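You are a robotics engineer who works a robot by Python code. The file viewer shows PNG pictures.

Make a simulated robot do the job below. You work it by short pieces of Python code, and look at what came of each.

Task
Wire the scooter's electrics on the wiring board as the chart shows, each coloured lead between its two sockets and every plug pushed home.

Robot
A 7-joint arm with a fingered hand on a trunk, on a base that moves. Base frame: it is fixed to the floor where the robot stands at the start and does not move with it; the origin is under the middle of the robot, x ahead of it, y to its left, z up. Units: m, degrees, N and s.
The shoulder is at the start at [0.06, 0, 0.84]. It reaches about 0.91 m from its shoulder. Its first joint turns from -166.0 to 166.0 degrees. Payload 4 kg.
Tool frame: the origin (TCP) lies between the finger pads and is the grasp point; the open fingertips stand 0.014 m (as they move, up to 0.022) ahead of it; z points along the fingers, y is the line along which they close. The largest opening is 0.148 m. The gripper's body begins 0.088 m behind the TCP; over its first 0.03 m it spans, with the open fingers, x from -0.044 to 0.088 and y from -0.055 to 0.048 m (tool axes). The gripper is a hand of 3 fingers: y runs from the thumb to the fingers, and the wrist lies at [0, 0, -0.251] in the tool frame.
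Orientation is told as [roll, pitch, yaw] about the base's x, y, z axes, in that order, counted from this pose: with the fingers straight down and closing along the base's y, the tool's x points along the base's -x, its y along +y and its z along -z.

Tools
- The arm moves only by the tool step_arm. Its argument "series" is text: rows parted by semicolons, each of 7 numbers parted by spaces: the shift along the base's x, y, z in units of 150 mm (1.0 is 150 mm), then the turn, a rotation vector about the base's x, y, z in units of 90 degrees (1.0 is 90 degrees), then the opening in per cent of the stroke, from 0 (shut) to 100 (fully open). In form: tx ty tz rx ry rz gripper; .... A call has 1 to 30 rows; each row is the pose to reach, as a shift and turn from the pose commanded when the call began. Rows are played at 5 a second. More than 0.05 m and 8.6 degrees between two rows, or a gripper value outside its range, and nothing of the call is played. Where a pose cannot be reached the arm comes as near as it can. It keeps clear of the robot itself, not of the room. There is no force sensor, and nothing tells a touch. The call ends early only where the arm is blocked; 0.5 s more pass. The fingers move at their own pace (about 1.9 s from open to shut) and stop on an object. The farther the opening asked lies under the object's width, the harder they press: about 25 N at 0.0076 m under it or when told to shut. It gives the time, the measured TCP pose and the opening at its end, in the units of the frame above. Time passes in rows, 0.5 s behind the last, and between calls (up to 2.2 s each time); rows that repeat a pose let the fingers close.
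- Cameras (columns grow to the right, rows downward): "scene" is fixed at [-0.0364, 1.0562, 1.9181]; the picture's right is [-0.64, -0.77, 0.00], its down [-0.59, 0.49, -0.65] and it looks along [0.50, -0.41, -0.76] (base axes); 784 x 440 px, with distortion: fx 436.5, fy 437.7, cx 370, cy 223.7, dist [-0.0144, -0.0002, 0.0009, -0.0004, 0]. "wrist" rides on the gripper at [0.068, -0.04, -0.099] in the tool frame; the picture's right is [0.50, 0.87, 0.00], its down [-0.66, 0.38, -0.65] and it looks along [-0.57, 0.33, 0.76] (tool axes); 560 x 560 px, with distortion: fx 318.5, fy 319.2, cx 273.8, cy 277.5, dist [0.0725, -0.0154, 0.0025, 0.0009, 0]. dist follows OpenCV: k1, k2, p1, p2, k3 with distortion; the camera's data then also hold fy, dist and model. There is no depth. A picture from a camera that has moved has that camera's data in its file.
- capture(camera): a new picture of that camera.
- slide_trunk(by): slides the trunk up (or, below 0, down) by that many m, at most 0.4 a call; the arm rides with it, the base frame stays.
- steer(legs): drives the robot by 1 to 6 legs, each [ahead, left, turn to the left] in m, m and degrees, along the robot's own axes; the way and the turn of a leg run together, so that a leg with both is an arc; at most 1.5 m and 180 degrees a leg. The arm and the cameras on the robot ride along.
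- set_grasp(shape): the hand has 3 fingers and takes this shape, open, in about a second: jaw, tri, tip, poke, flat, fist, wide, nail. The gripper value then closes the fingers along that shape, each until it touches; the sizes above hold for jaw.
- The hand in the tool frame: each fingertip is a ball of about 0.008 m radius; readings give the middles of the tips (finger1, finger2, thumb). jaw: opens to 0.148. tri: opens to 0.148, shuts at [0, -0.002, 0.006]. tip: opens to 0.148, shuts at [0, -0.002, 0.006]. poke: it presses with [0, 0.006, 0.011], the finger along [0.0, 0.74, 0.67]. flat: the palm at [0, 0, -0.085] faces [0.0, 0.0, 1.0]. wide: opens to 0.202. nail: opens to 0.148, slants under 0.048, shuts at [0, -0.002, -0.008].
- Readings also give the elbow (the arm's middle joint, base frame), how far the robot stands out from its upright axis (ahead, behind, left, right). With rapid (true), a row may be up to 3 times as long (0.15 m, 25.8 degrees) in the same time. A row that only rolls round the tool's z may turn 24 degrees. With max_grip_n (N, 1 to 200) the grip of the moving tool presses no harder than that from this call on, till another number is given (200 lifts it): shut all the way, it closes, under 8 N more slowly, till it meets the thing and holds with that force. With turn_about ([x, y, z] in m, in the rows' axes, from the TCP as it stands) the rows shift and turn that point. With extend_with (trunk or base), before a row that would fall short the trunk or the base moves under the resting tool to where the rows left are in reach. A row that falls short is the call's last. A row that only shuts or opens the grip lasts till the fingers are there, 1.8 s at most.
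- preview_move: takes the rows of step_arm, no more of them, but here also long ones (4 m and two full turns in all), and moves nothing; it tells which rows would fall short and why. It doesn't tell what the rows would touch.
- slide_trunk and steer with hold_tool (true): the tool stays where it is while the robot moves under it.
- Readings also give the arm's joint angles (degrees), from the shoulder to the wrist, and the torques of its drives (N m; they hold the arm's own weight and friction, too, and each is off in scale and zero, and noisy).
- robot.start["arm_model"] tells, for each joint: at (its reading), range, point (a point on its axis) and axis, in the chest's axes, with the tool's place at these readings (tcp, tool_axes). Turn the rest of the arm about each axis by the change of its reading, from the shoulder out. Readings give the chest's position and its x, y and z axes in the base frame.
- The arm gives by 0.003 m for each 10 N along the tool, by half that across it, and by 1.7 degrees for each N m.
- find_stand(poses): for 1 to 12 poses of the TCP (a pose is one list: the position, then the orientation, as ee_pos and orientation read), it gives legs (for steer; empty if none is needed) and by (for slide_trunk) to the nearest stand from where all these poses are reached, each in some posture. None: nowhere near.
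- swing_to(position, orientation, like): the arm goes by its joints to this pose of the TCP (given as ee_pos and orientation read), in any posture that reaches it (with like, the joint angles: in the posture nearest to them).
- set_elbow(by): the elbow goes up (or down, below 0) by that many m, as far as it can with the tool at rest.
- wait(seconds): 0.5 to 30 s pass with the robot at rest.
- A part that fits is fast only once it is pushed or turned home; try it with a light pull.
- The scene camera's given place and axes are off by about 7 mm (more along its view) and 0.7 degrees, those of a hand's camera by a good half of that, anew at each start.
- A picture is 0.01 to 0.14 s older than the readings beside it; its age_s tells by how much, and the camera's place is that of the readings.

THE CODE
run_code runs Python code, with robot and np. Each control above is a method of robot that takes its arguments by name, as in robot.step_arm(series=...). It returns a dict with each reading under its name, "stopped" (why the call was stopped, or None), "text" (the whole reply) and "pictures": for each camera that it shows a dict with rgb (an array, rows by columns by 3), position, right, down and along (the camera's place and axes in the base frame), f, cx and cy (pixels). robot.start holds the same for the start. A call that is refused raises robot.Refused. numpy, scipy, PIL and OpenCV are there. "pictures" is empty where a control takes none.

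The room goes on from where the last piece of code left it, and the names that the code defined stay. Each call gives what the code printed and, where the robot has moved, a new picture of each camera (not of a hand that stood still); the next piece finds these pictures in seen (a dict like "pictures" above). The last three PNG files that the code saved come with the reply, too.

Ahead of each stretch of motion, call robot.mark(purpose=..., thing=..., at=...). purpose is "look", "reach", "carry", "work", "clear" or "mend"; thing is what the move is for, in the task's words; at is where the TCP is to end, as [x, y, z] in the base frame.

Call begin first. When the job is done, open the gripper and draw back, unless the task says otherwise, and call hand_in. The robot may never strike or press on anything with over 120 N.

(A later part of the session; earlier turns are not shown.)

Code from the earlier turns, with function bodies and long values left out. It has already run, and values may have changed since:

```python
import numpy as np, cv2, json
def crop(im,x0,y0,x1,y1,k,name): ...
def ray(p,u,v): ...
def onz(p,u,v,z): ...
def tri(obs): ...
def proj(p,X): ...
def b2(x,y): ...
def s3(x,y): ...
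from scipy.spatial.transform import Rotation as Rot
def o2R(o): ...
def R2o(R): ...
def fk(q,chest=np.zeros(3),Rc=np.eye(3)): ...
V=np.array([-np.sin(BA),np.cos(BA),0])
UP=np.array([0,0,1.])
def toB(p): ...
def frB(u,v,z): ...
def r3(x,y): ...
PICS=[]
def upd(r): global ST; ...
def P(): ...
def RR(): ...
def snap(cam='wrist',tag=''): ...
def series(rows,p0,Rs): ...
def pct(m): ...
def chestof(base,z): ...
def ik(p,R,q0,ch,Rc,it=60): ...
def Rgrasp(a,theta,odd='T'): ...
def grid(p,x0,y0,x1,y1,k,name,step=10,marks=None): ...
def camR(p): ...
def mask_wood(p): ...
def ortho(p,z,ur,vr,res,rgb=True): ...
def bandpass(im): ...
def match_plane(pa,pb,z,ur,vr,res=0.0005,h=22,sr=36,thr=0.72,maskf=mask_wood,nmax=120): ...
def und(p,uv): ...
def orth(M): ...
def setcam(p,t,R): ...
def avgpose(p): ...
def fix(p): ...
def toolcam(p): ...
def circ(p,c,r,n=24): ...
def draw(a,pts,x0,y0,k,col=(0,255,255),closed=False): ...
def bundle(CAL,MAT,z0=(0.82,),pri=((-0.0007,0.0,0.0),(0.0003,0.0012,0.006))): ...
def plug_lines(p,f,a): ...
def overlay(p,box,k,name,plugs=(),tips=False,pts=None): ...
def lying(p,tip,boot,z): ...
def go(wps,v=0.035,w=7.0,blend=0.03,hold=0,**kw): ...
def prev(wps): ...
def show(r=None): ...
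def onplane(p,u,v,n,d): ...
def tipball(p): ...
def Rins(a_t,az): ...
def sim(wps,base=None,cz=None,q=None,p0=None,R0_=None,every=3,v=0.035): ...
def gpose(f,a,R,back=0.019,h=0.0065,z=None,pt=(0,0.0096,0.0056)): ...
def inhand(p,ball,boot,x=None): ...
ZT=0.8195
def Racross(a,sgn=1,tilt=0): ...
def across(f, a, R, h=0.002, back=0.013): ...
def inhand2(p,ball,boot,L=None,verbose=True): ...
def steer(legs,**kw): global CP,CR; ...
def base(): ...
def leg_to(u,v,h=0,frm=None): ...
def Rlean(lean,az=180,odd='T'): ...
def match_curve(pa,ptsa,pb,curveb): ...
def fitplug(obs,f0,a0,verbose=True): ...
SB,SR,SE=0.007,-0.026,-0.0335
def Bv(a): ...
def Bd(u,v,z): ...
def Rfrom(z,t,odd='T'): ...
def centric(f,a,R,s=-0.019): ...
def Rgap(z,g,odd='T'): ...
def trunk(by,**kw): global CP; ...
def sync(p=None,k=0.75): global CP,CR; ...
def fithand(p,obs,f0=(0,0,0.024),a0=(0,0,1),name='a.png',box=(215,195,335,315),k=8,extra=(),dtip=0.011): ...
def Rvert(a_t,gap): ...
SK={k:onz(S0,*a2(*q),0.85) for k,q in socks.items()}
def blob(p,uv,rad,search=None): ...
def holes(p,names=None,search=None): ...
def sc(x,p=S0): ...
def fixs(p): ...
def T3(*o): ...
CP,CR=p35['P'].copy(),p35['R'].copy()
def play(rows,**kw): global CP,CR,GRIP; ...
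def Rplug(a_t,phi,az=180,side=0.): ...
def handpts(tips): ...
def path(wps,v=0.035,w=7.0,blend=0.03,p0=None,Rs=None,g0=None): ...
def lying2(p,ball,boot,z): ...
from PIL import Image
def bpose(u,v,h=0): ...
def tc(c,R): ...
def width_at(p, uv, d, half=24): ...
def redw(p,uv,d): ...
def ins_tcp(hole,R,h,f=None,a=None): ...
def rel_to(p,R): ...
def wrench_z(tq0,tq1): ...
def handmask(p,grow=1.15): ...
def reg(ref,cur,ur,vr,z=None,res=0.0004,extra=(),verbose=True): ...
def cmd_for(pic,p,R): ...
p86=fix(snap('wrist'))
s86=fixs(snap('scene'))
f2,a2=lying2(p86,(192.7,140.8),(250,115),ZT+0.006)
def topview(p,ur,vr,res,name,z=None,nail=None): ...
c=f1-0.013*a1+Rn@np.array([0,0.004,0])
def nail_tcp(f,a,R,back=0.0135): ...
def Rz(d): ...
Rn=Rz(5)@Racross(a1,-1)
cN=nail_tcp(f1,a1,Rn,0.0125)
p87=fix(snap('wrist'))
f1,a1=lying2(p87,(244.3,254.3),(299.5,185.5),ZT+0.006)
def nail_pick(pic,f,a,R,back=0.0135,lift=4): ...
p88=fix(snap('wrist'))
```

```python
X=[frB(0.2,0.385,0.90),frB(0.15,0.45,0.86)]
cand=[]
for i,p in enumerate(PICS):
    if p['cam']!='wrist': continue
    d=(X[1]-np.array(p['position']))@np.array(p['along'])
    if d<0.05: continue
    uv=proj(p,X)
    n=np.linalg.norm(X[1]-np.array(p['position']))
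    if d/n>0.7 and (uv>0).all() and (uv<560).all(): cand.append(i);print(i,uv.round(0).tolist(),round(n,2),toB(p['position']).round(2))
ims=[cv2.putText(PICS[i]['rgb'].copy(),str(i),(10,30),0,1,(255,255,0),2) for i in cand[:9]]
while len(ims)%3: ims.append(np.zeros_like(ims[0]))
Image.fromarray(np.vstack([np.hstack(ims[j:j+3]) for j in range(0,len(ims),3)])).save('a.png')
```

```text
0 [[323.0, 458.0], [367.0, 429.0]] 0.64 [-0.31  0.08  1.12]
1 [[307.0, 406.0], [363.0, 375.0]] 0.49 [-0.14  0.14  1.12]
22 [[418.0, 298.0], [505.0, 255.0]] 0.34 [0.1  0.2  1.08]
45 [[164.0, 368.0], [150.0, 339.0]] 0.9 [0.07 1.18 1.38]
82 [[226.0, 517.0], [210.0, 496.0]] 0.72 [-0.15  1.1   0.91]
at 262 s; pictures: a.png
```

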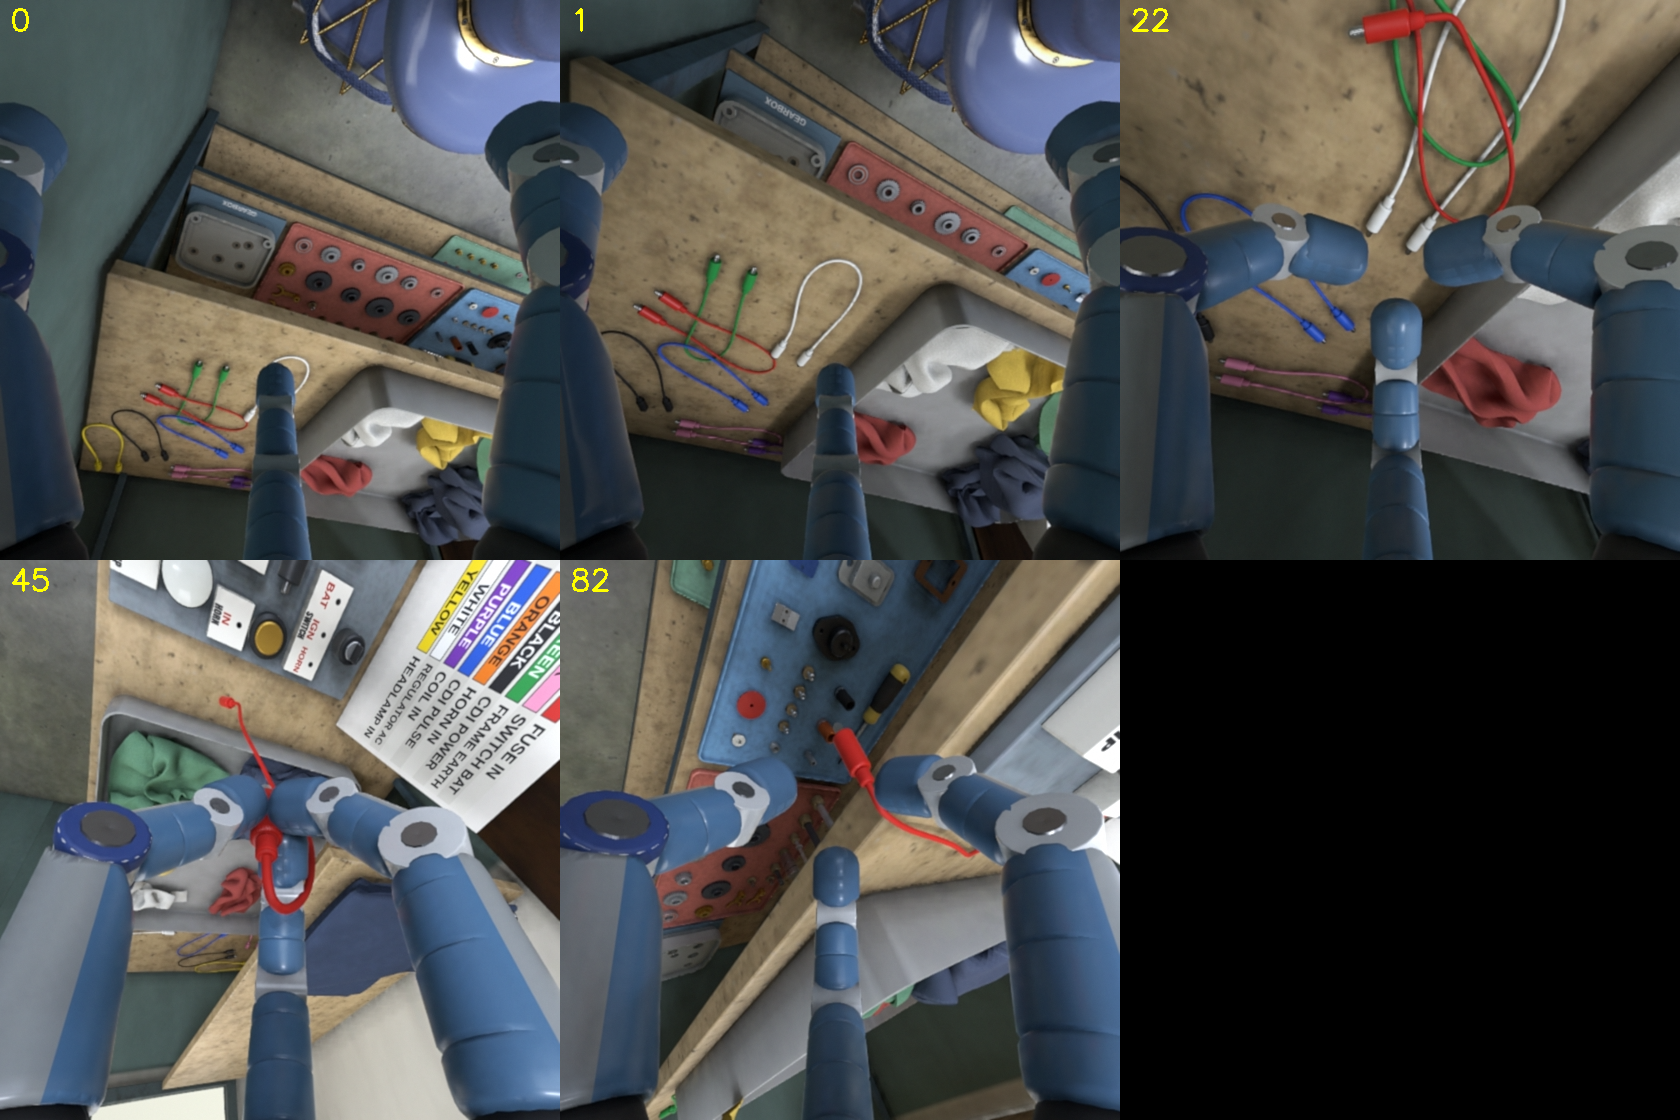

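```python
q1_=fix(PICS[1]);q22=fix(PICS[22])
rows=[]
for z in (0.84,0.87,0.90):
    r=[]
    for p in (s86,q1_):
        a,_,_=ortho(p,z,(-0.02,0.36),(0.33,0.62),0.0007);a=a.copy()
        for v in np.arange(0.35,0.62,0.05): cv2.line(a,(int((0.62-v)/0.0007),0),(int((0.62-v)/0.0007),600),(255,255,0),1)
        for u in np.arange(0,0.36,0.05): cv2.line(a,(0,int((0.36-u)/0.0007)),(600,int((0.36-u)/0.0007)),(255,255,0),1)
        r.append(a)
    rows.append(np.vstack(r))
Image.fromarray(np.hstack(rows)).save('a.png')
```

```text
at 262 s; pictures: a.png
```

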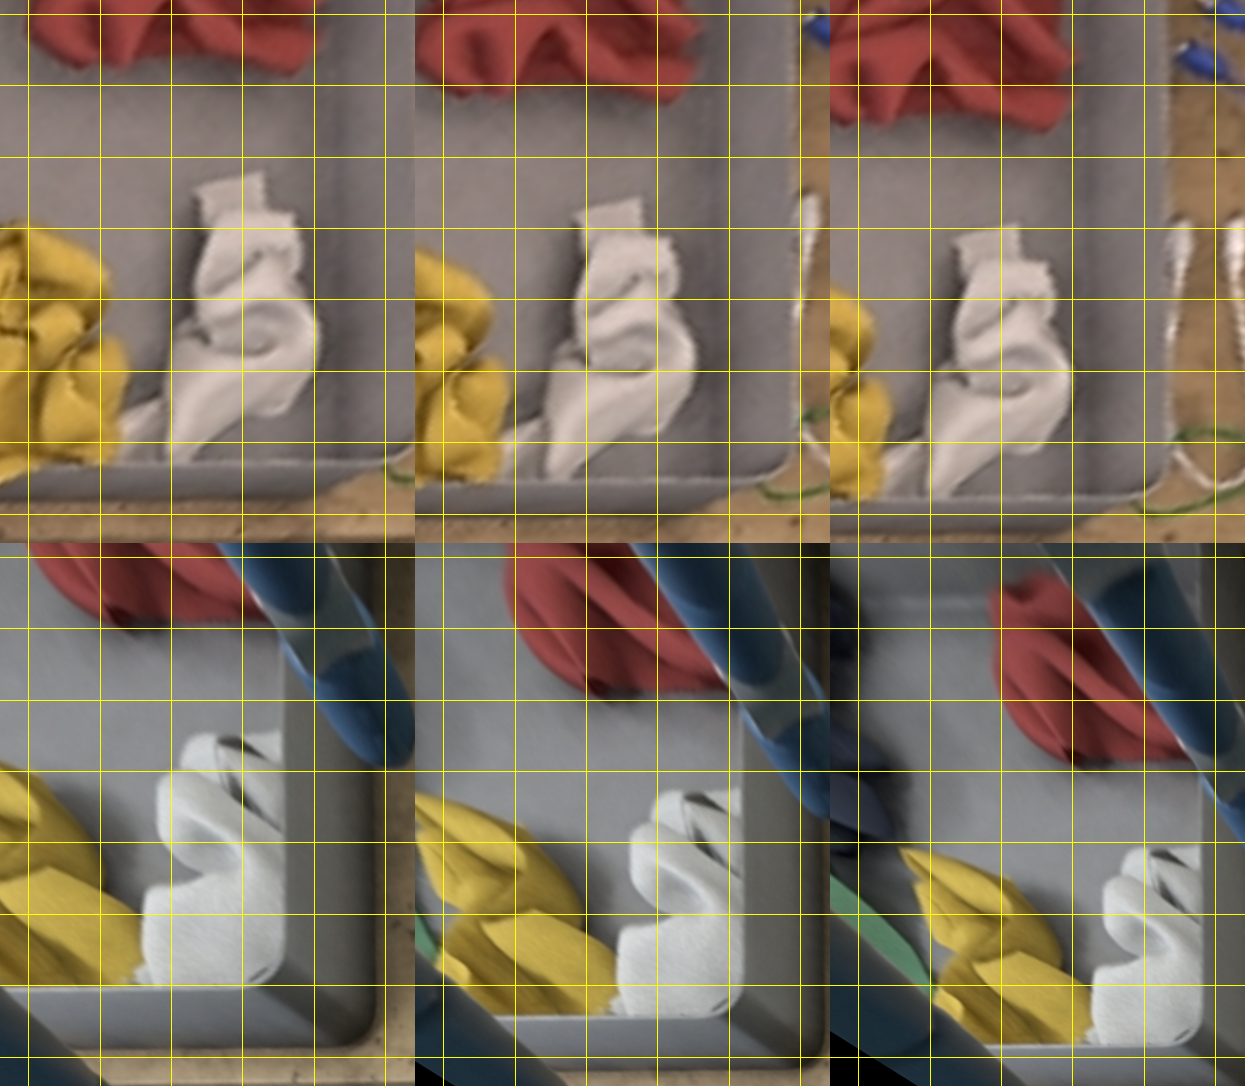

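```python
RIMV=0.372;RIMZ=0.887
def Raz(az,sgn=-1): return Racross(Bd(np.cos(np.radians(az)),np.sin(np.radians(az)),0),sgn)
fin=frB(0.222,0.416,0.892)
w=[(frB(0.10,0.15,1.0),Raz(-120),None),(frB(0.13,0.16,1.10),Raz(-190),None),(frB(0.19,0.22,0.98),Raz(-250),None),(frB(0.232,0.33,0.925),Raz(-255),None),(fin+0.015*UP-0.015*V,Raz(-255),None),(fin,Raz(-255),None)]
q=sim(w,every=3,v=0.035)
print(prev([(p,R,g) for p,R,g in w]))
```

```text
0 [0.076 0.152 0.856] [ 29.  37.  -0.  97.   0.  46. -40.] e 0.0 elb [-0.15  0.27  1.31] wr [0.077 0.152 1.107]
3 [0.087 0.151 0.919] [ 25.  32.  -5.  92.   3.  55. -23.] e 0.0 elb [-0.17  0.29  1.32] wr [0.087 0.151 1.169]
6 [0.098 0.15  0.987] [ 22.  30. -10.  84.   5.  66.  -3.] e 0.0 elb [-0.17  0.3   1.33] wr [0.098 0.15  1.238]
9 [0.107 0.152 1.024] [ 18.  30. -14.  78.   7.  73.  17.] e 0.0 elb [-0.17  0.31  1.33] wr [0.107 0.152 1.275]
12 [0.116 0.155 1.054] [ 16.  30. -18.  72.   9.  79.  37.] e 0.0 elb [-0.17  0.32  1.33] wr [0.116 0.155 1.304]
15 [0.125 0.158 1.083] [ 13.  32. -22.  65.  11.  85.  57.] e 0.0 elb [-0.16  0.32  1.33] wr [0.125 0.158 1.334]
18 [0.139 0.169 1.082] [ 11.  34. -25.  62.  14.  86.  78.] e 0.0 elb [-0.15  0.33  1.32] wr [0.139 0.169 1.333]
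21 [0.159 0.189 1.041] [  6.  38. -28.  65.  17.  81. 100.] e 0.0 elb [-0.13  0.34  1.31] wr [0.159 0.19  1.292]
24 [0.18 0.21 1.  ] [  2.  42. -31.  66.  21.  77. 121.] e 0.0 elb [-0.11  0.35  1.29] wr [0.18  0.21  1.251]
27 [0.207 0.265 0.957] [ -4.  47. -32.  65.  24.  74. 138.] e 0.0 elb [-0.09  0.38  1.27] wr [0.207 0.265 1.208]
30 [0.228 0.355 0.919] [-12.  51. -32.  64.  26.  71. 149.] e 0.0 elb [-0.08  0.42  1.25] wr [0.228 0.355 1.169]
33 [0.222 0.416 0.892] [-19.  52. -31.  68.  26.  67. 155.] e 0.0 elb [-0.09  0.46  1.24] wr [0.222 0.416 1.143]
every row is in reach
fingertips at the last pose, as now bent (base frame): [[0.686, 0.162, 0.901], [0.678, 0.185, 0.901], [0.705, 0.183, 0.901]]
at 262 s; pictures: scene, wrist
```

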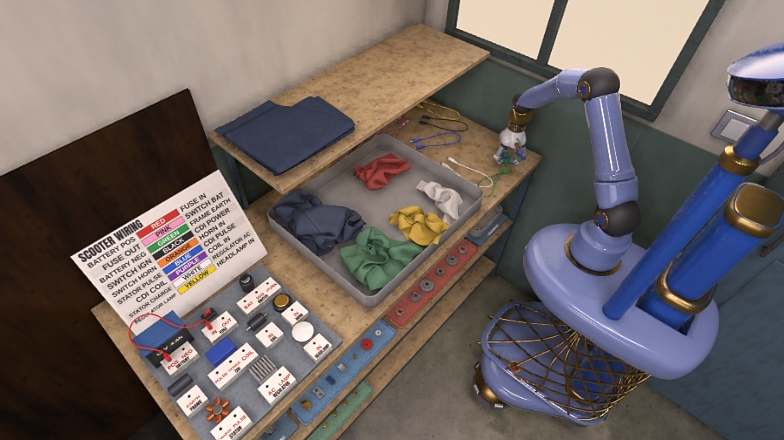

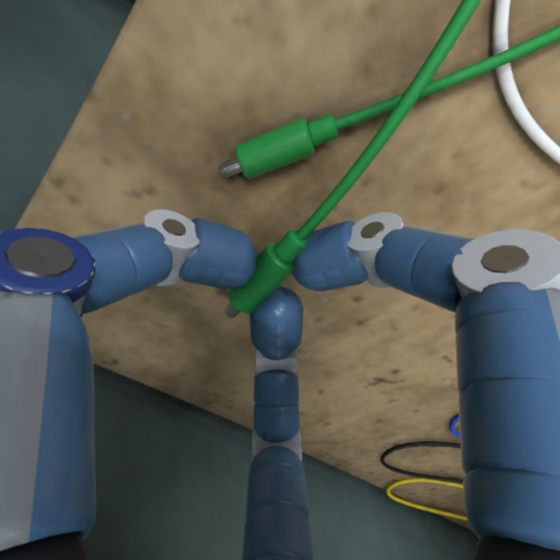

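```python
w=[(frB(0.10,0.15,1.0),Raz(-120),None),(frB(0.13,0.16,1.10),Raz(-190),None),(frB(0.19,0.22,0.98),Raz(-250),None),(frB(0.232,0.33,0.925),Raz(-262),None),(fin+0.015*UP-0.015*V,Raz(-263),None),(fin+0.002*UP,Raz(-263),None)]
robot.mark(purpose='carry',thing='green plug: hang it over the tub rim for an end-on grip',at=list(map(float,fin)))
sync(p88)
go(w,v=0.04,w=8,blend=0.02);show()
p89=fix(snap('wrist'));s89=fixs(snap('scene'))
grid(s89,400,110,550,230,7,'b.png')
```

```text
t 268.3 stopped None B [0.2235 0.4168 0.8913] ori [-0.2, 0.0, 103.5] open 0.0153 meas-cmd mm [ 1.4  0.9 -2.7] [ 0.  -0.2  0.1]
  q [-19.7, 51.5, -31.7, 69.5, 26.9, 65.9, 162.1] tq [0.53, -13.52, -3.89, -6.24, 0.06, -0.03, -0.05] chest z 1.0597
  tips [[11.7, 7.1, -8.8], [-12.1, 6.1, -9.3], [0.1, -16.7, -8.3]]
at 268 s; pictures: scene, wrist, b.png
```

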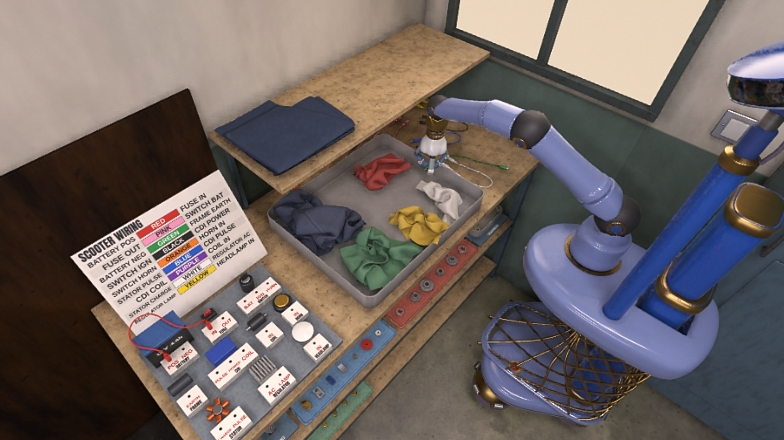

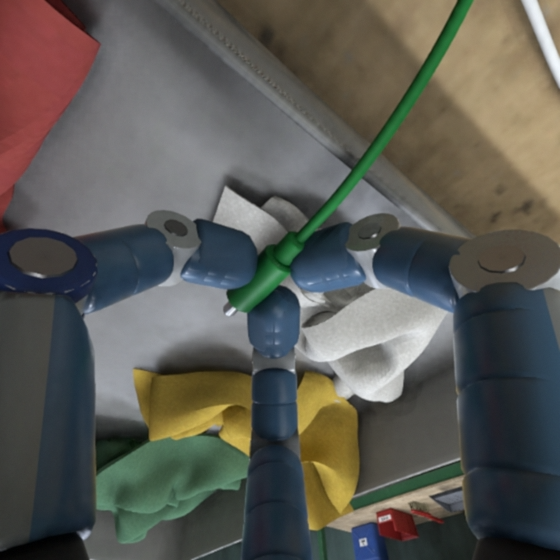

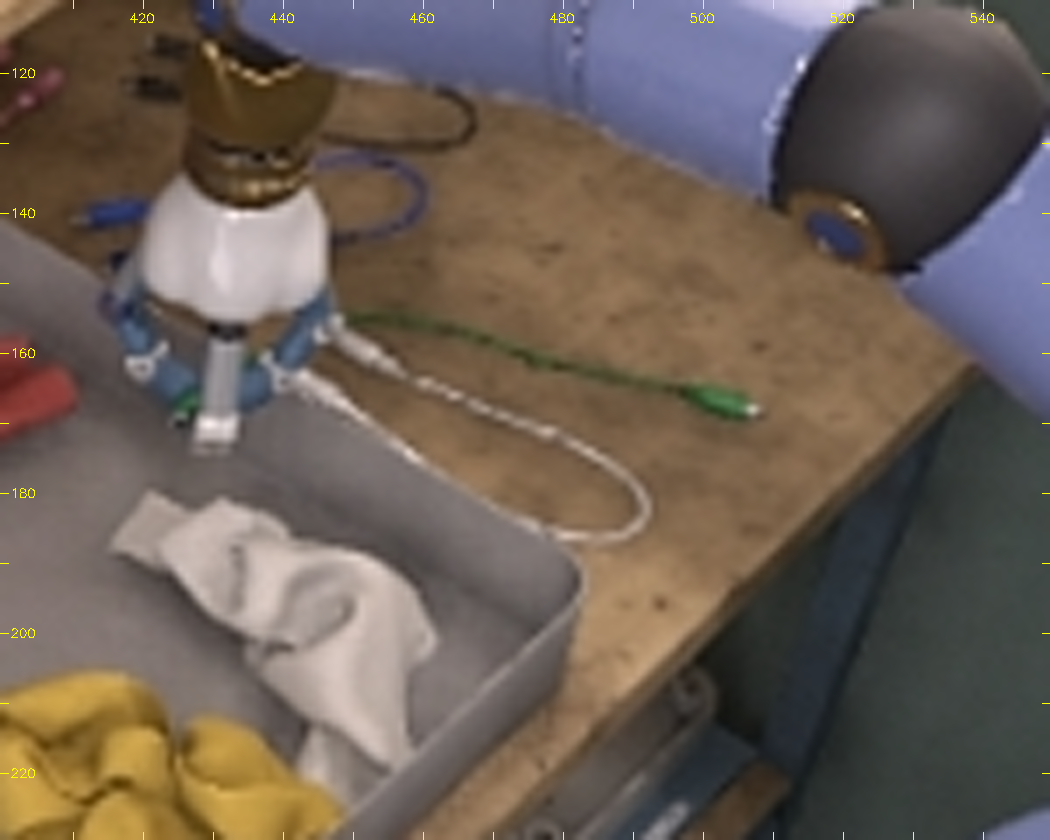

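```python
print([toB(onz(p89,*uv,RIMZ)).round(4) for uv in [(240,22),(357,152),(440,215)]])
robot.mark(purpose='clear',thing='green plug on the tub rim',at=list(map(float,frB(0.21,0.425,0.945))))
play([(CP,CR,pct(0.04))])
go([(frB(0.21,0.425,0.945),None,None)],v=0.03);show()
p90=fix(snap('wrist'))
grid(p90,220,60,400,240,5,'a.png')
```

```text
[array([0.2723, 0.3666, 0.887 ]), array([0.2281, 0.3703, 0.887 ]), array([0.1901, 0.3682, 0.887 ])]
t 270.9 stopped None B [0.2111 0.4273 0.9436] ori [-0.3, 0.0, 103.6] open 0.039 meas-cmd mm [ 0.9  2.4 -1.4] [ 0.1 -0.3  0.2]
  q [-22.1, 46.2, -33.2, 70.1, 25.0, 70.4, 163.8] tq [0.58, -12.34, -3.55, -6.61, 0.09, 0.04, -0.02] chest z 1.0597
  tips [[24.1, 14.2, -8.9], [-23.5, 14.7, -8.2], [-0.2, -27.8, -7.4]]
at 271 s; pictures: scene, wrist, a.png
```

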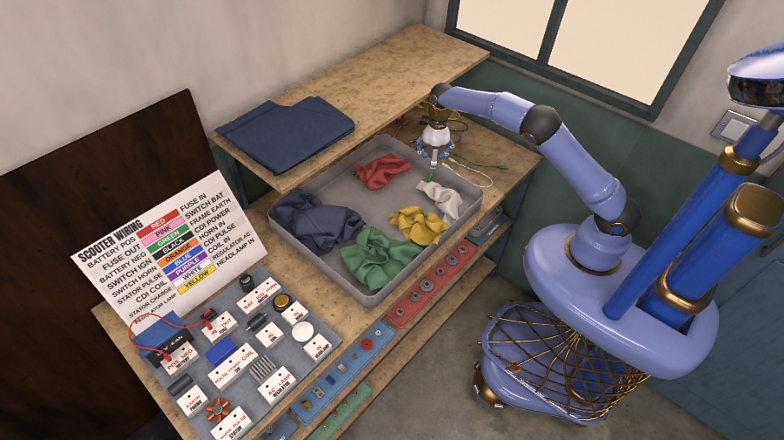

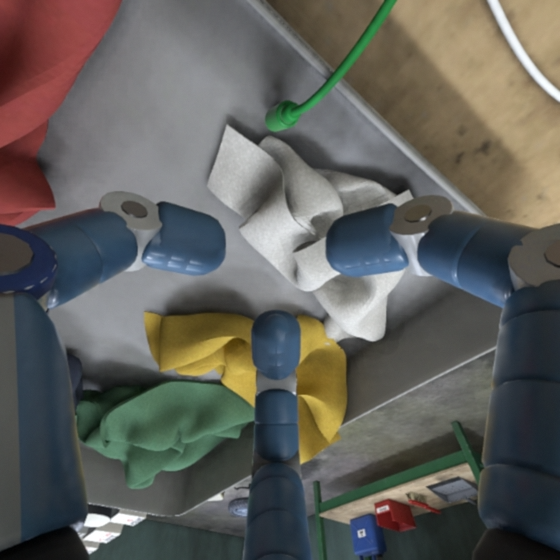

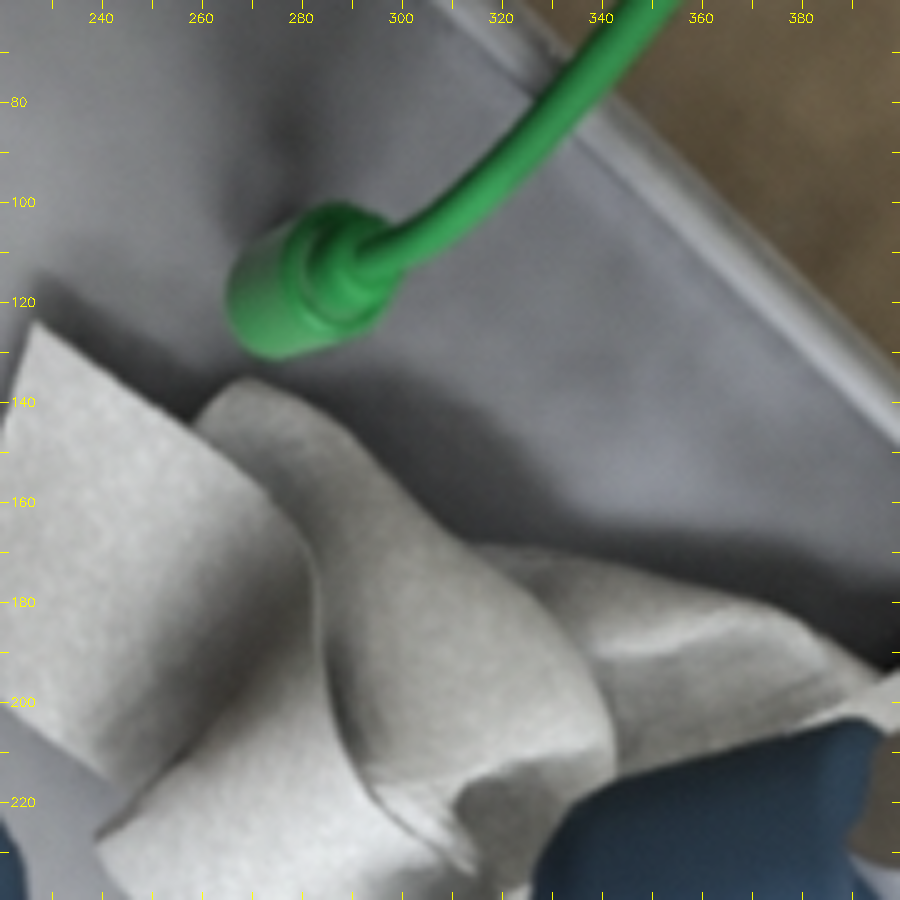

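```python
s90=fixs(snap('scene'));grid(s90,410,155,460,200,16,'b.png',step=5)
f,a=fitplug([(p90,SE,292,112,1),(p90,SR,287.5,113,1),(p90,0.,276.5,119.5,1.5),(p90,'w',SR,25.5,0.7)],frB(0.22,0.40,0.85),Bd(0,0.4,-1))
print(toB(f),Bv(a),toB(f-0.019*a))
overlay(p90,(250,80,330,150),10,'a.png',plugs=[(f,a)])
print(proj(s90,[f,f+SE*a]))
```

```text
res [-0.2 -0.4  0.3  0.5 -0.1 -0.2  0. ] sd mm [1.  1.2 5.6] deg [1.6 1.8]
[0.2242 0.4099 0.8282] [-0.0192  0.4039 -0.9146] [0.2245 0.4023 0.8456]
[[428.8238 180.3389]
 [431.9375 172.1083]]
at 271 s; pictures: b.png, a.png
```

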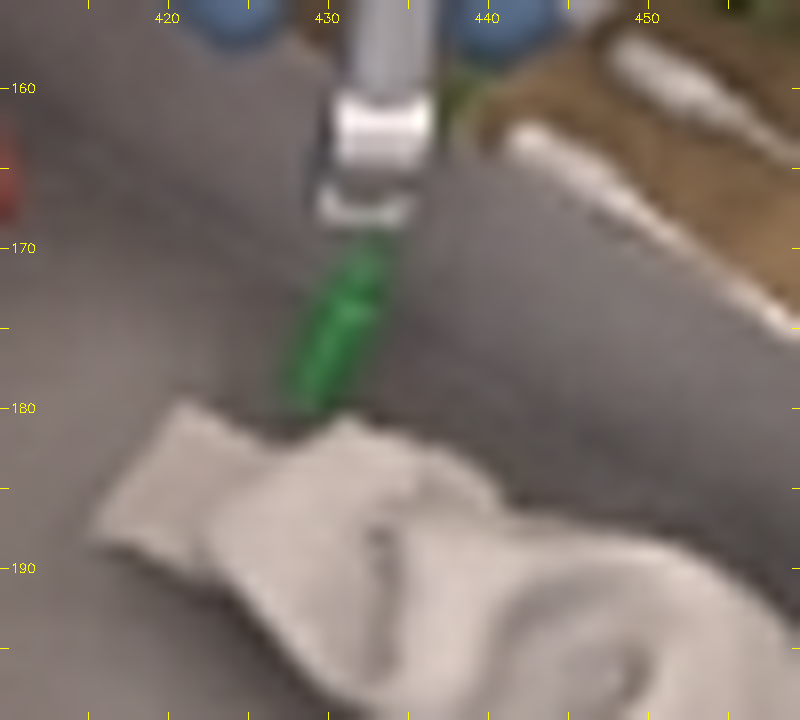

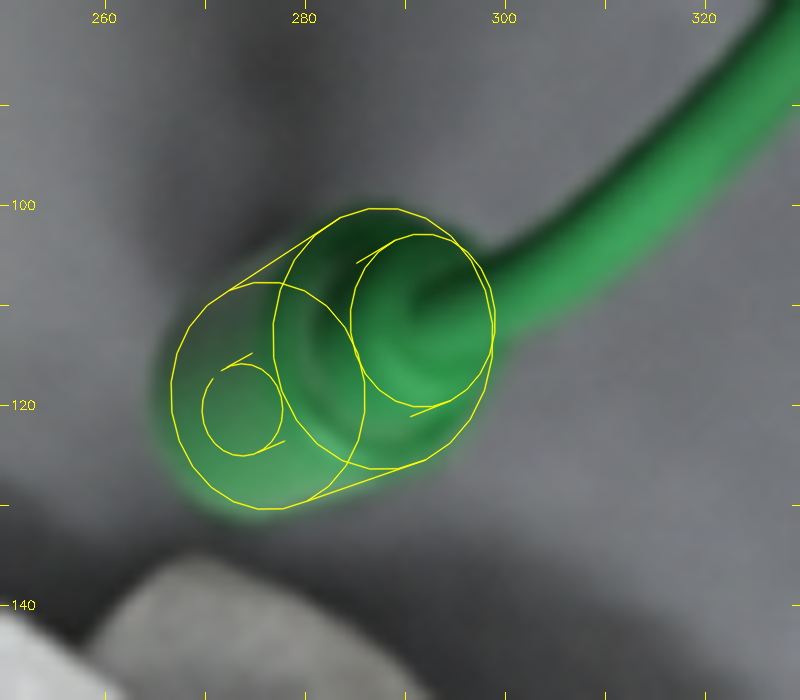

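```python
fG,aG=fitplug([(p90,SE,292,112,1),(p90,SR,287.5,113,1),(p90,0.,275,119.5,1.5),(p90,'w',SR,26,1),(s90,SE,432.7,170,0.7),(s90,0.,428.6,179,0.7)],f,a)
print(toB(fG),Bv(aG),toB(fG-0.019*aG))
zg=Bd(0.0,-0.08,-1);Rg=Rgap(zg,-V)
c=fG-0.019*aG
pre=tc(c+0.055*UP+0.006*V,Rg)
robot.mark(purpose='reach',thing='green plug, end-on grip',at=list(map(float,tc(c,Rg))))
upd(robot.set_grasp(shape='jaw'));GRIP=100.
sync(p90)
sim([(pre,Rg,pct(0.03))],every=4)
go([(pre,Rg,pct(0.03))],v=0.03,w=8,hold=1);show()
p91=fix(snap('wrist'))
overlay(p91,(200,120,360,300),6,'a.png',plugs=[(fG,aG)])
```

```text
res [ 0.  -0.5  0.1  0.5 -0.  -0.   0.5 -0.9  0.6  0.3 -0.5] sd mm [0.8 0.8 1.9] deg [1.5 1.7]
[0.2257 0.4092 0.8349] [-0.0043  0.4155 -0.9096] [0.2258 0.4013 0.8522]
0 [0.212 0.426 0.943] [-21.  47. -33.  68.  25.  71. 162.] e 0.0 elb [-0.1   0.46  1.27] wr [0.211 0.426 1.194]
4 [0.216 0.42  0.934] [-18.  48. -28.  66.  20.  71. 139.] e 0.0 elb [-0.1   0.45  1.26] wr [0.219 0.426 1.185]
8 [0.221 0.414 0.924] [-15.  49. -23.  65.  15.  70. 114.] e 0.0 elb [-0.09  0.44  1.26] wr [0.224 0.427 1.174]
12 [0.225 0.408 0.914] [-13.  49. -18.  65.  10.  68.  91.] e 0.0 elb [-0.09  0.43  1.25] wr [0.226 0.428 1.164]
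13 [0.226 0.408 0.913] [-12.  49. -18.  65.   9.  68.  89.] e 0.0 elb [-0.09  0.43  1.25] wr [0.226 0.428 1.163]
t 275.0 stopped None B [0.2239 0.4078 0.9133] ori [4.5, 0.2, -173.7] open 0.0296 meas-cmd mm [-2.  -0.2  0.1] [ 0.1 -0.2 -0.1]
  q [-13.1, 47.8, -17.5, 67.7, 9.1, 66.1, 89.6] tq [0.03, -13.55, -2.43, -6.49, 0.0, -0.05, 0.02] chest z 1.0597
  tips [[19.8, 10.5, 6.3], [-20.5, 11.1, 6.2], [-0.2, -23.3, 6.1]]
at 275 s; pictures: scene, wrist, a.png
```

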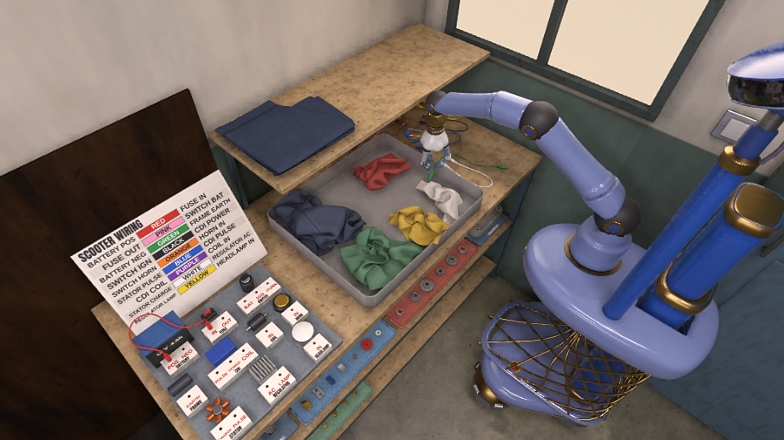

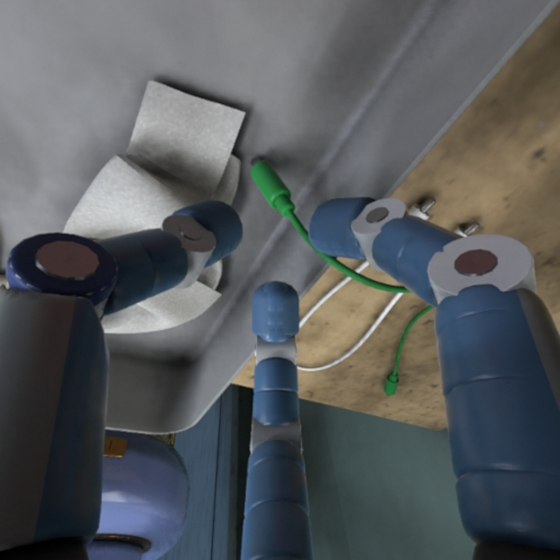

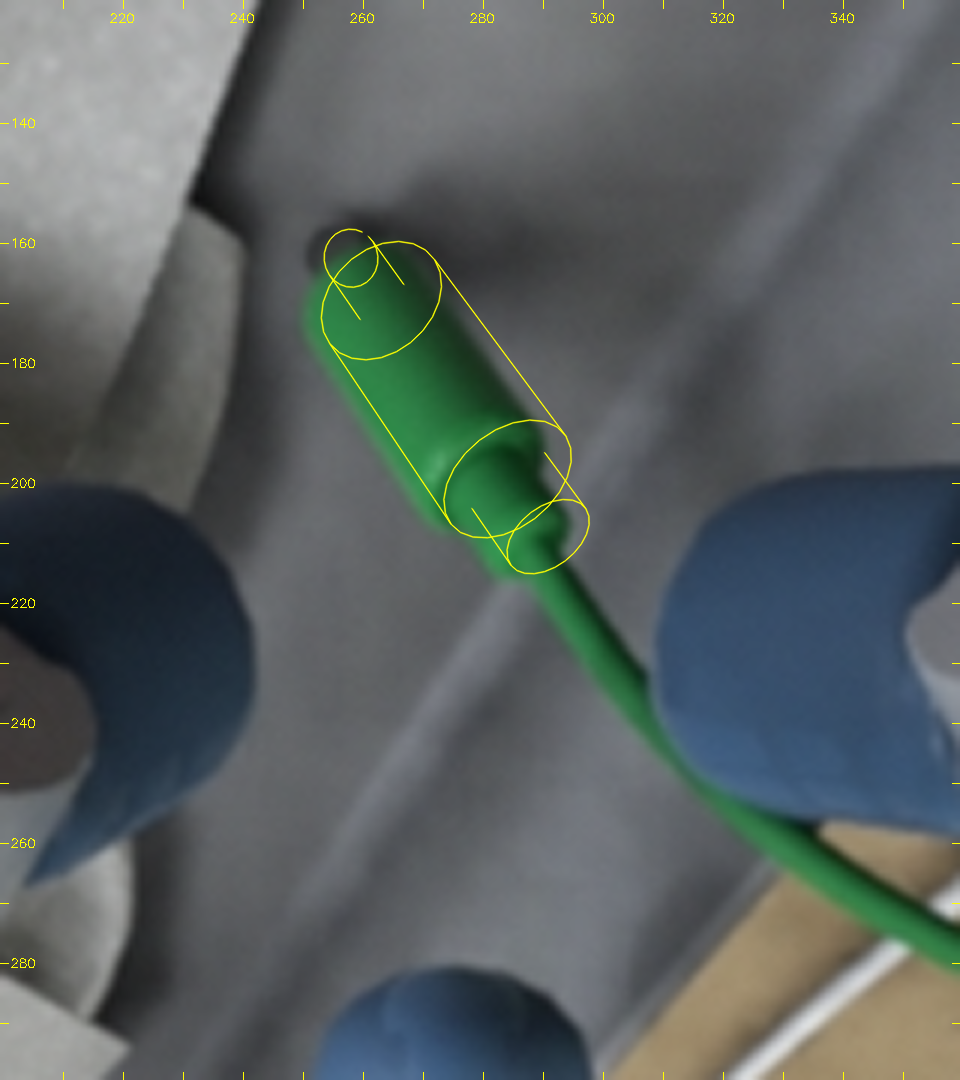

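```python
fG,aG=fitplug([(p90,SE,292,112,1),(p90,SR,287.5,113,1),(p90,0.,275,119.5,1.5),(s90,SE,432.7,170,1.5),(s90,0.,428.6,179,1.5),(p91,SB,255,162,1),(p91,0.,260,169,1),(p91,SR,280,199,1),(p91,SE,287,209.5,1)],fG,aG)
c=fG-0.0185*aG;print(toB(fG),Bv(aG),toB(c))
print('rim',T3((p91,322,272),(p90,335,82)),[toB(onz(p91,*uv,RIMZ)).round(4) for uv in [(332,266),(300,297),(450,140)]])
pc,Rc=cmd_for(p91,tc(c,Rg),Rg)
go([(pc+0.022*UP+0.002*V,Rc,pct(0.025)),(pc,Rc,None)],v=0.014,blend=0.006,hold=1);show()
p92=fix(snap('wrist'))
overlay(p92,(210,190,340,320),8,'a.png',plugs=[(fG,aG)],tips=True)
print((p92['R'].T@(c-p92['P'])*1e3).round(1))
```

```text
res [ 0.8  0.8  0.8  2.   0.2  1.1 -0.4  0.8  0.1  0.2  0.3 -0.3  0.5 -0.   1.5 -0.5  1.2 -1.6] sd mm [0.4 0.4 0.8] deg [0.7 0.9]
[0.2247 0.4102 0.8328] [-0.0025  0.4271 -0.9042] [0.2248 0.4023 0.8496]
rim (array([0.2209, 0.3751, 0.8942]), 3.8) [array([0.218 , 0.3693, 0.887 ]), array([0.1928, 0.3717, 0.887 ]), array([0.286 , 0.3673, 0.887 ])]
t 277.1 stopped None B [0.2247 0.4037 0.8557] ori [5.1, -0.1, -173.6] open 0.0255 meas-cmd mm [-1.6  0.1  0.9] [-0.5 -0.2 -0.1]
  q [-12.8, 52.4, -17.0, 69.8, 9.7, 60.0, 89.3] tq [2.11, -13.07, -4.47, -5.7, -0.4, -0.17, 0.05] chest z 1.0597
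  tips [[18.2, 8.5, 6.1], [-18.1, 10.0, 6.1], [0.3, -19.7, 6.2]]
[-0.2  0.4  6.7]
at 277 s; pictures: scene, wrist, a.png
```

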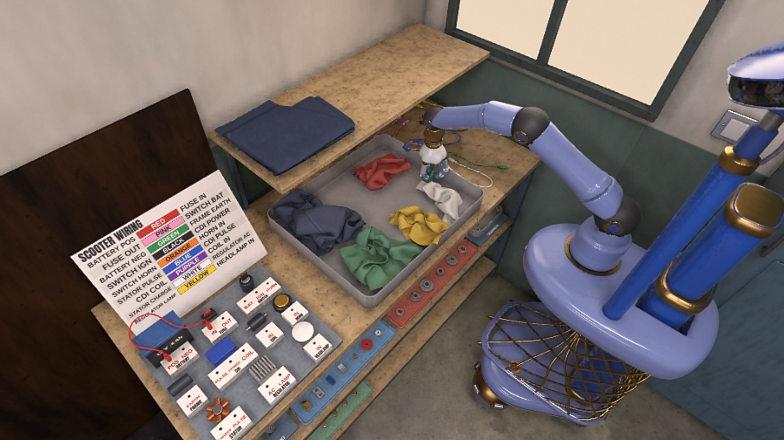

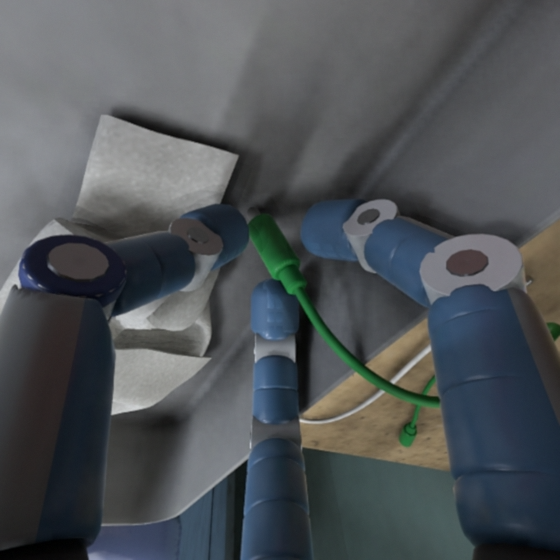

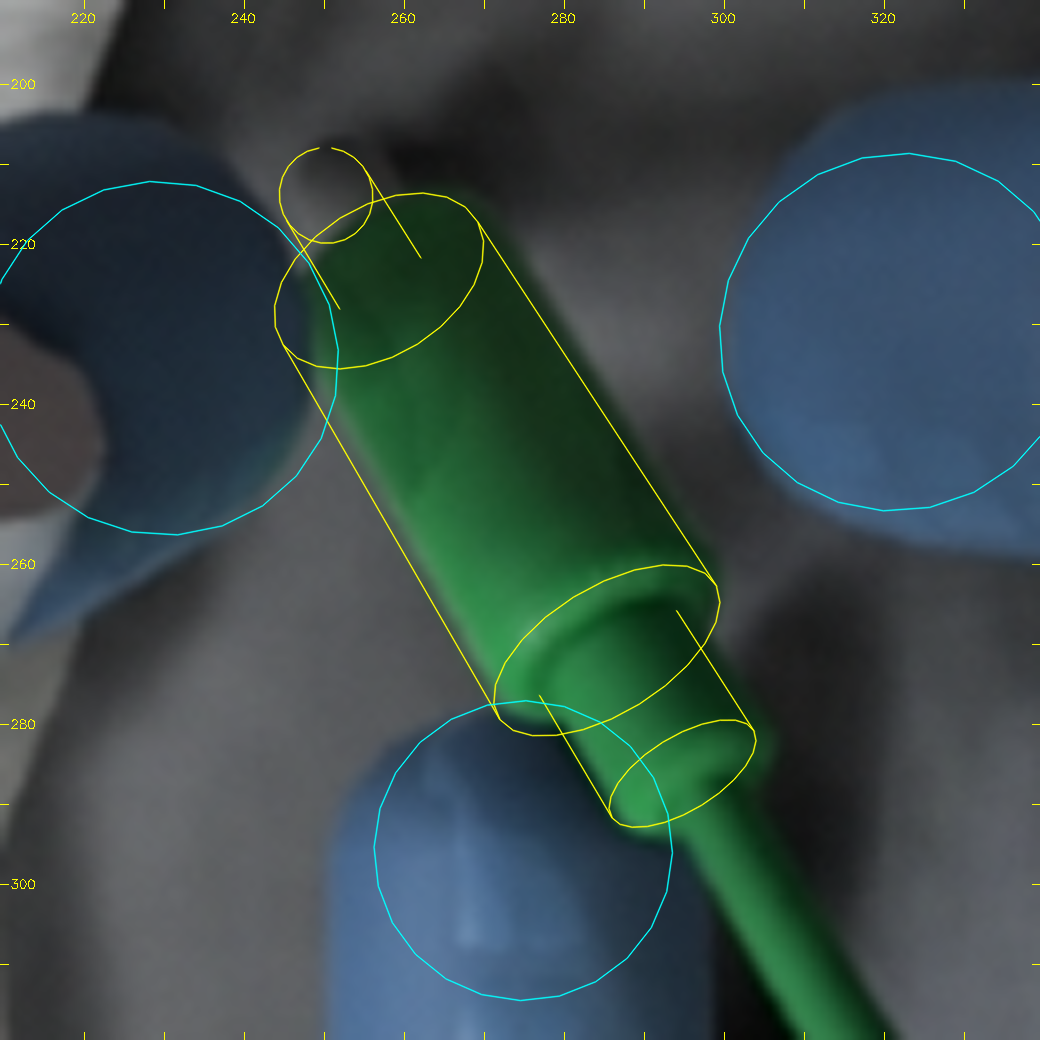

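```python
play([(CP+0.0005*V,CR,pct(0.009))]*2,max_grip_n=7);show()
robot.mark(purpose='carry',thing='green plug to FRAME EARTH',at=list(map(float,SK['EARTH']+0.025*UP)))
go([(CP+0.02*UP+0.003*V,None,None),(frB(0.21,0.40,0.95),None,None)],v=0.025,blend=0.01);show()
p93=fix(snap('wrist'))
overlay(toolcam(p93),(210,190,340,320),8,'a.png',tips=True)
```

```text
t 278.3 stopped None B [0.2259 0.4027 0.8558] ori [4.9, -0.2, -173.8] open 0.0133 meas-cmd mm [-0.3 -1.2  1. ] [-0.3 -0.  -0.3]
  q [-12.5, 52.5, -17.0, 69.7, 9.8, 60.0, 89.3] tq [0.75, -13.39, -2.2, -6.58, 0.07, -0.15, 0.01] chest z 1.0597
  tips [[11.0, 5.2, 5.3], [-11.1, 5.5, 5.3], [-0.1, -13.6, 4.2]]
t 280.0 stopped None B [0.2087 0.3999 0.9532] ori [4.8, -0.2, -173.9] open 0.0132 meas-cmd mm [-1.3 -0.2  3.2] [-0.2 -0.  -0.4]
  q [-13.6, 42.9, -18.5, 69.8, 8.2, 69.4, 89.1] tq [0.37, -12.47, -2.16, -7.15, -0.02, 0.05, 0.01] chest z 1.0597
  tips [[11.0, 5.2, 5.3], [-11.1, 5.5, 5.3], [-0.1, -13.6, 4.2]]
at 280 s; pictures: scene, wrist, a.png
```

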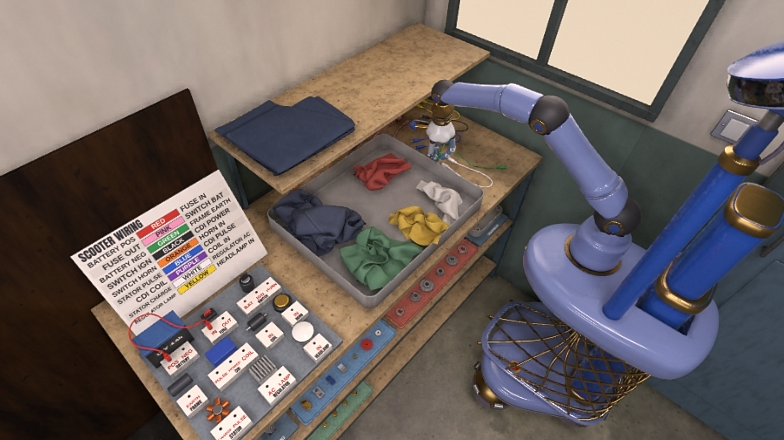

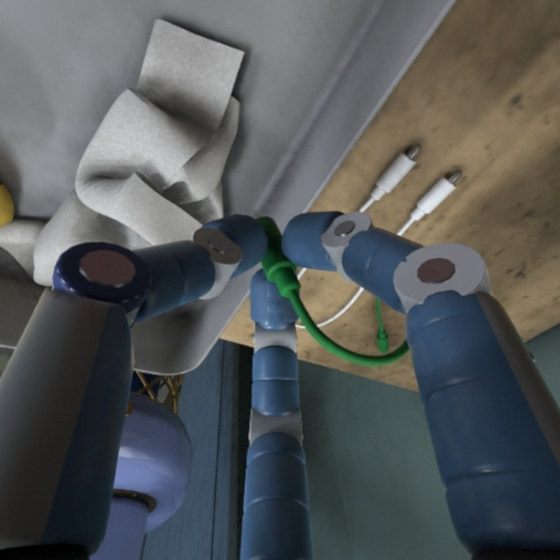

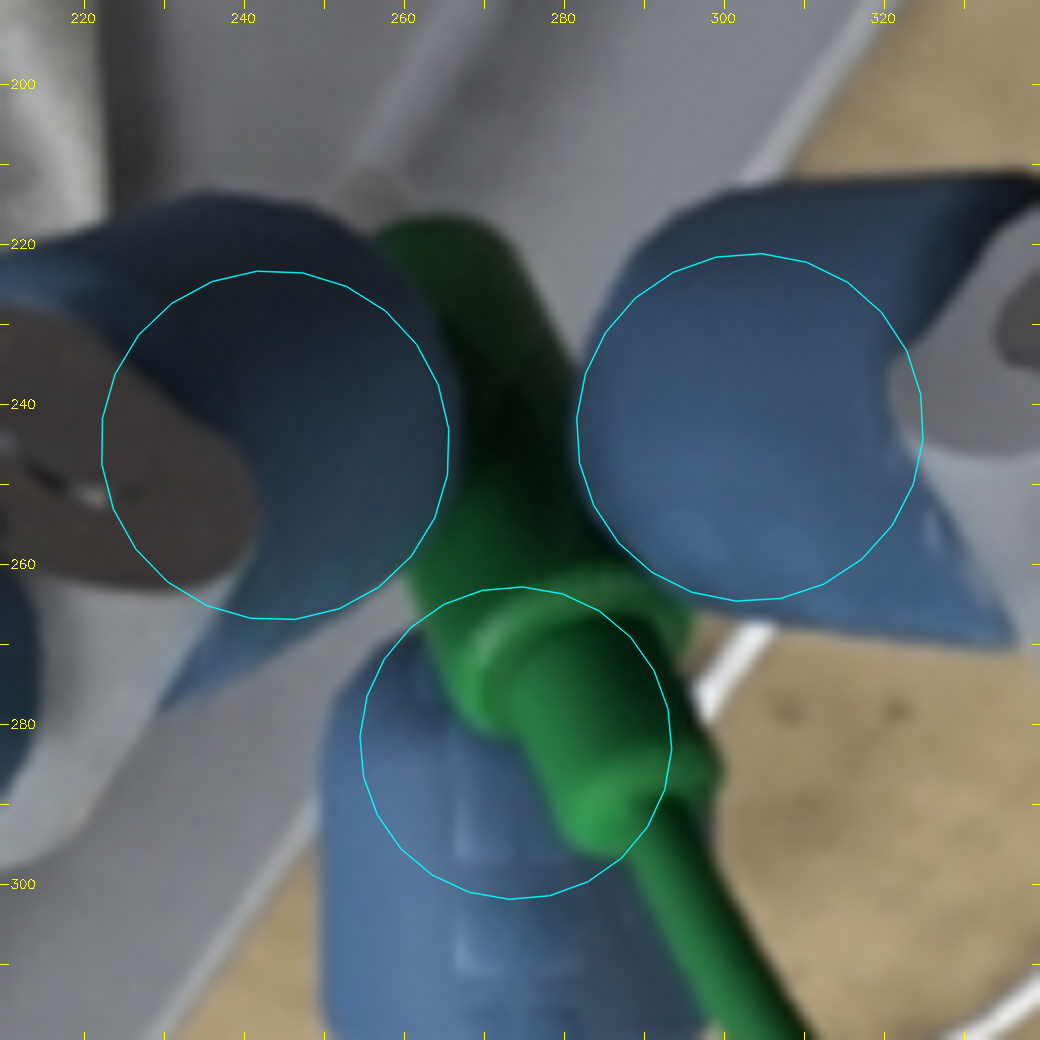

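```python
fh,ah=fithand(p93,[(SB,256.5,216.5,1),(0.,263,227.5,2),(SR,281,271,1),(SE,289.5,288.5,1),('w',SR,32.5,1)],f0=(0,-0.006,0.023),a0=(0,-.4,.9),box=(225,195,325,315),dtip=0.012,name='b.png')
Rt=Rgap(Bd(0.25,-0.25,-1),-V)
w=[(frB(0.12,0.32,1.06),None,None),(frB(0.06,0.26,1.23),Rt,None),(frB(-0.10,0.34,1.24),Rt,None)]
q=sim(w,every=3)
Ri=Rvert(ah,-80)
d=frB(-0.44,1.24,0)-frB(*base()[:2],0)
w2=[(frB(-0.09,1.37,1.10),Ri,None),(frB(0.08,1.40,0.98),Ri,None),(ins_tcp(SK['EARTH'],Ri,0.025),Ri,None)]
print();q=sim(w2,every=3,q=q,base=bpose(-0.44,1.24),p0=w[-1][0]+d,R0_=Rt)
```

```text
res [ 0.1 -0.1 -0.9 -0.3  0.8  1.3 -0.8 -0.9 -0.  -0.5  0.2  0.3  0.4] sd mm [0.4 0.4 0.6] deg [1.1 0.7]
f [ 0.  -7.  22.2] a [-0.004 -0.36   0.933] theta 21.1 tips along [-20.2 -20.3 -14.5] dist [12.1 12.5 12.6]
0 [0.204 0.395 0.957] [-13.  43. -18.  69.   8.  70.  88.] e 0.0 elb [-0.11  0.43  1.28] wr [0.205 0.415 1.207]
3 [0.155 0.351 1.017] [-11.  30. -21.  79.   6.  72.  84.] e 0.0 elb [-0.16  0.41  1.33] wr [0.156 0.371 1.267]
6 [0.108 0.308 1.093] [-11.  18. -23.  85.   1.  75.  81.] e 0.0 elb [-0.22  0.39  1.37] wr [0.097 0.336 1.342]
9 [0.077 0.277 1.182] [-13.   7. -25.  84.  -7.  78.  83.] e 0.0 elb [-0.29  0.38  1.39] wr [0.034 0.325 1.424]
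12 [0.019 0.281 1.233] [-17.  -6. -22.  90. -15.  82.  89.] e 0.0 elb [-0.36  0.36  1.4 ] wr [-0.04   0.34   1.469]
15 [-0.07   0.325  1.238] [-20. -21. -12. 102. -20.  88. 101.] e 0.0 elb [-0.44  0.33  1.39] wr [-0.129  0.384  1.474]
17 [-0.1   0.34  1.24] [-20. -26.  -8. 104. -20.  91. 104.] e 0.0 elb [-0.46  0.32  1.38] wr [-0.159  0.399  1.476]

0 [-0.12   1.217  1.234] [-22. -25.  -6. 105. -20.  90. 105.] e 0.0 elb [-0.48  1.2   1.38] wr [-0.177  1.278  1.47 ]
3 [-0.107  1.283  1.176] [-24. -17.   1. 110. -19.  86. 113.] e 0.0 elb [-0.44  1.21  1.39] wr [-0.146  1.355  1.413]
6 [-0.091  1.356  1.112] [-28.  -4.   8. 109. -18.  83. 121.] e 0.0 elb [-0.37  1.25  1.4 ] wr [-0.112  1.441  1.346]
9 [-0.025  1.382  1.054] [-27.  11.   8. 103. -21.  76. 122.] e 0.0 elb [-0.29  1.29  1.38] wr [-0.041  1.47   1.288]
12 [0.055 1.396 0.998] [-26.  26.   6.  91. -24.  72. 121.] e 0.0 elb [-0.22  1.32  1.35] wr [0.038 1.484 1.231]
15 [0.132 1.413 0.938] [-25.  43.   5.  74. -25.  72. 118.] e 0.0 elb [-0.15  1.35  1.28] wr [0.115 1.501 1.172]
17 [0.157 1.419 0.918] [-25.  49.   5.  67. -25.  73. 117.] e 0.0 elb [-0.13  1.36  1.26] wr [0.14  1.507 1.151]
at 280 s; pictures: b.png
```

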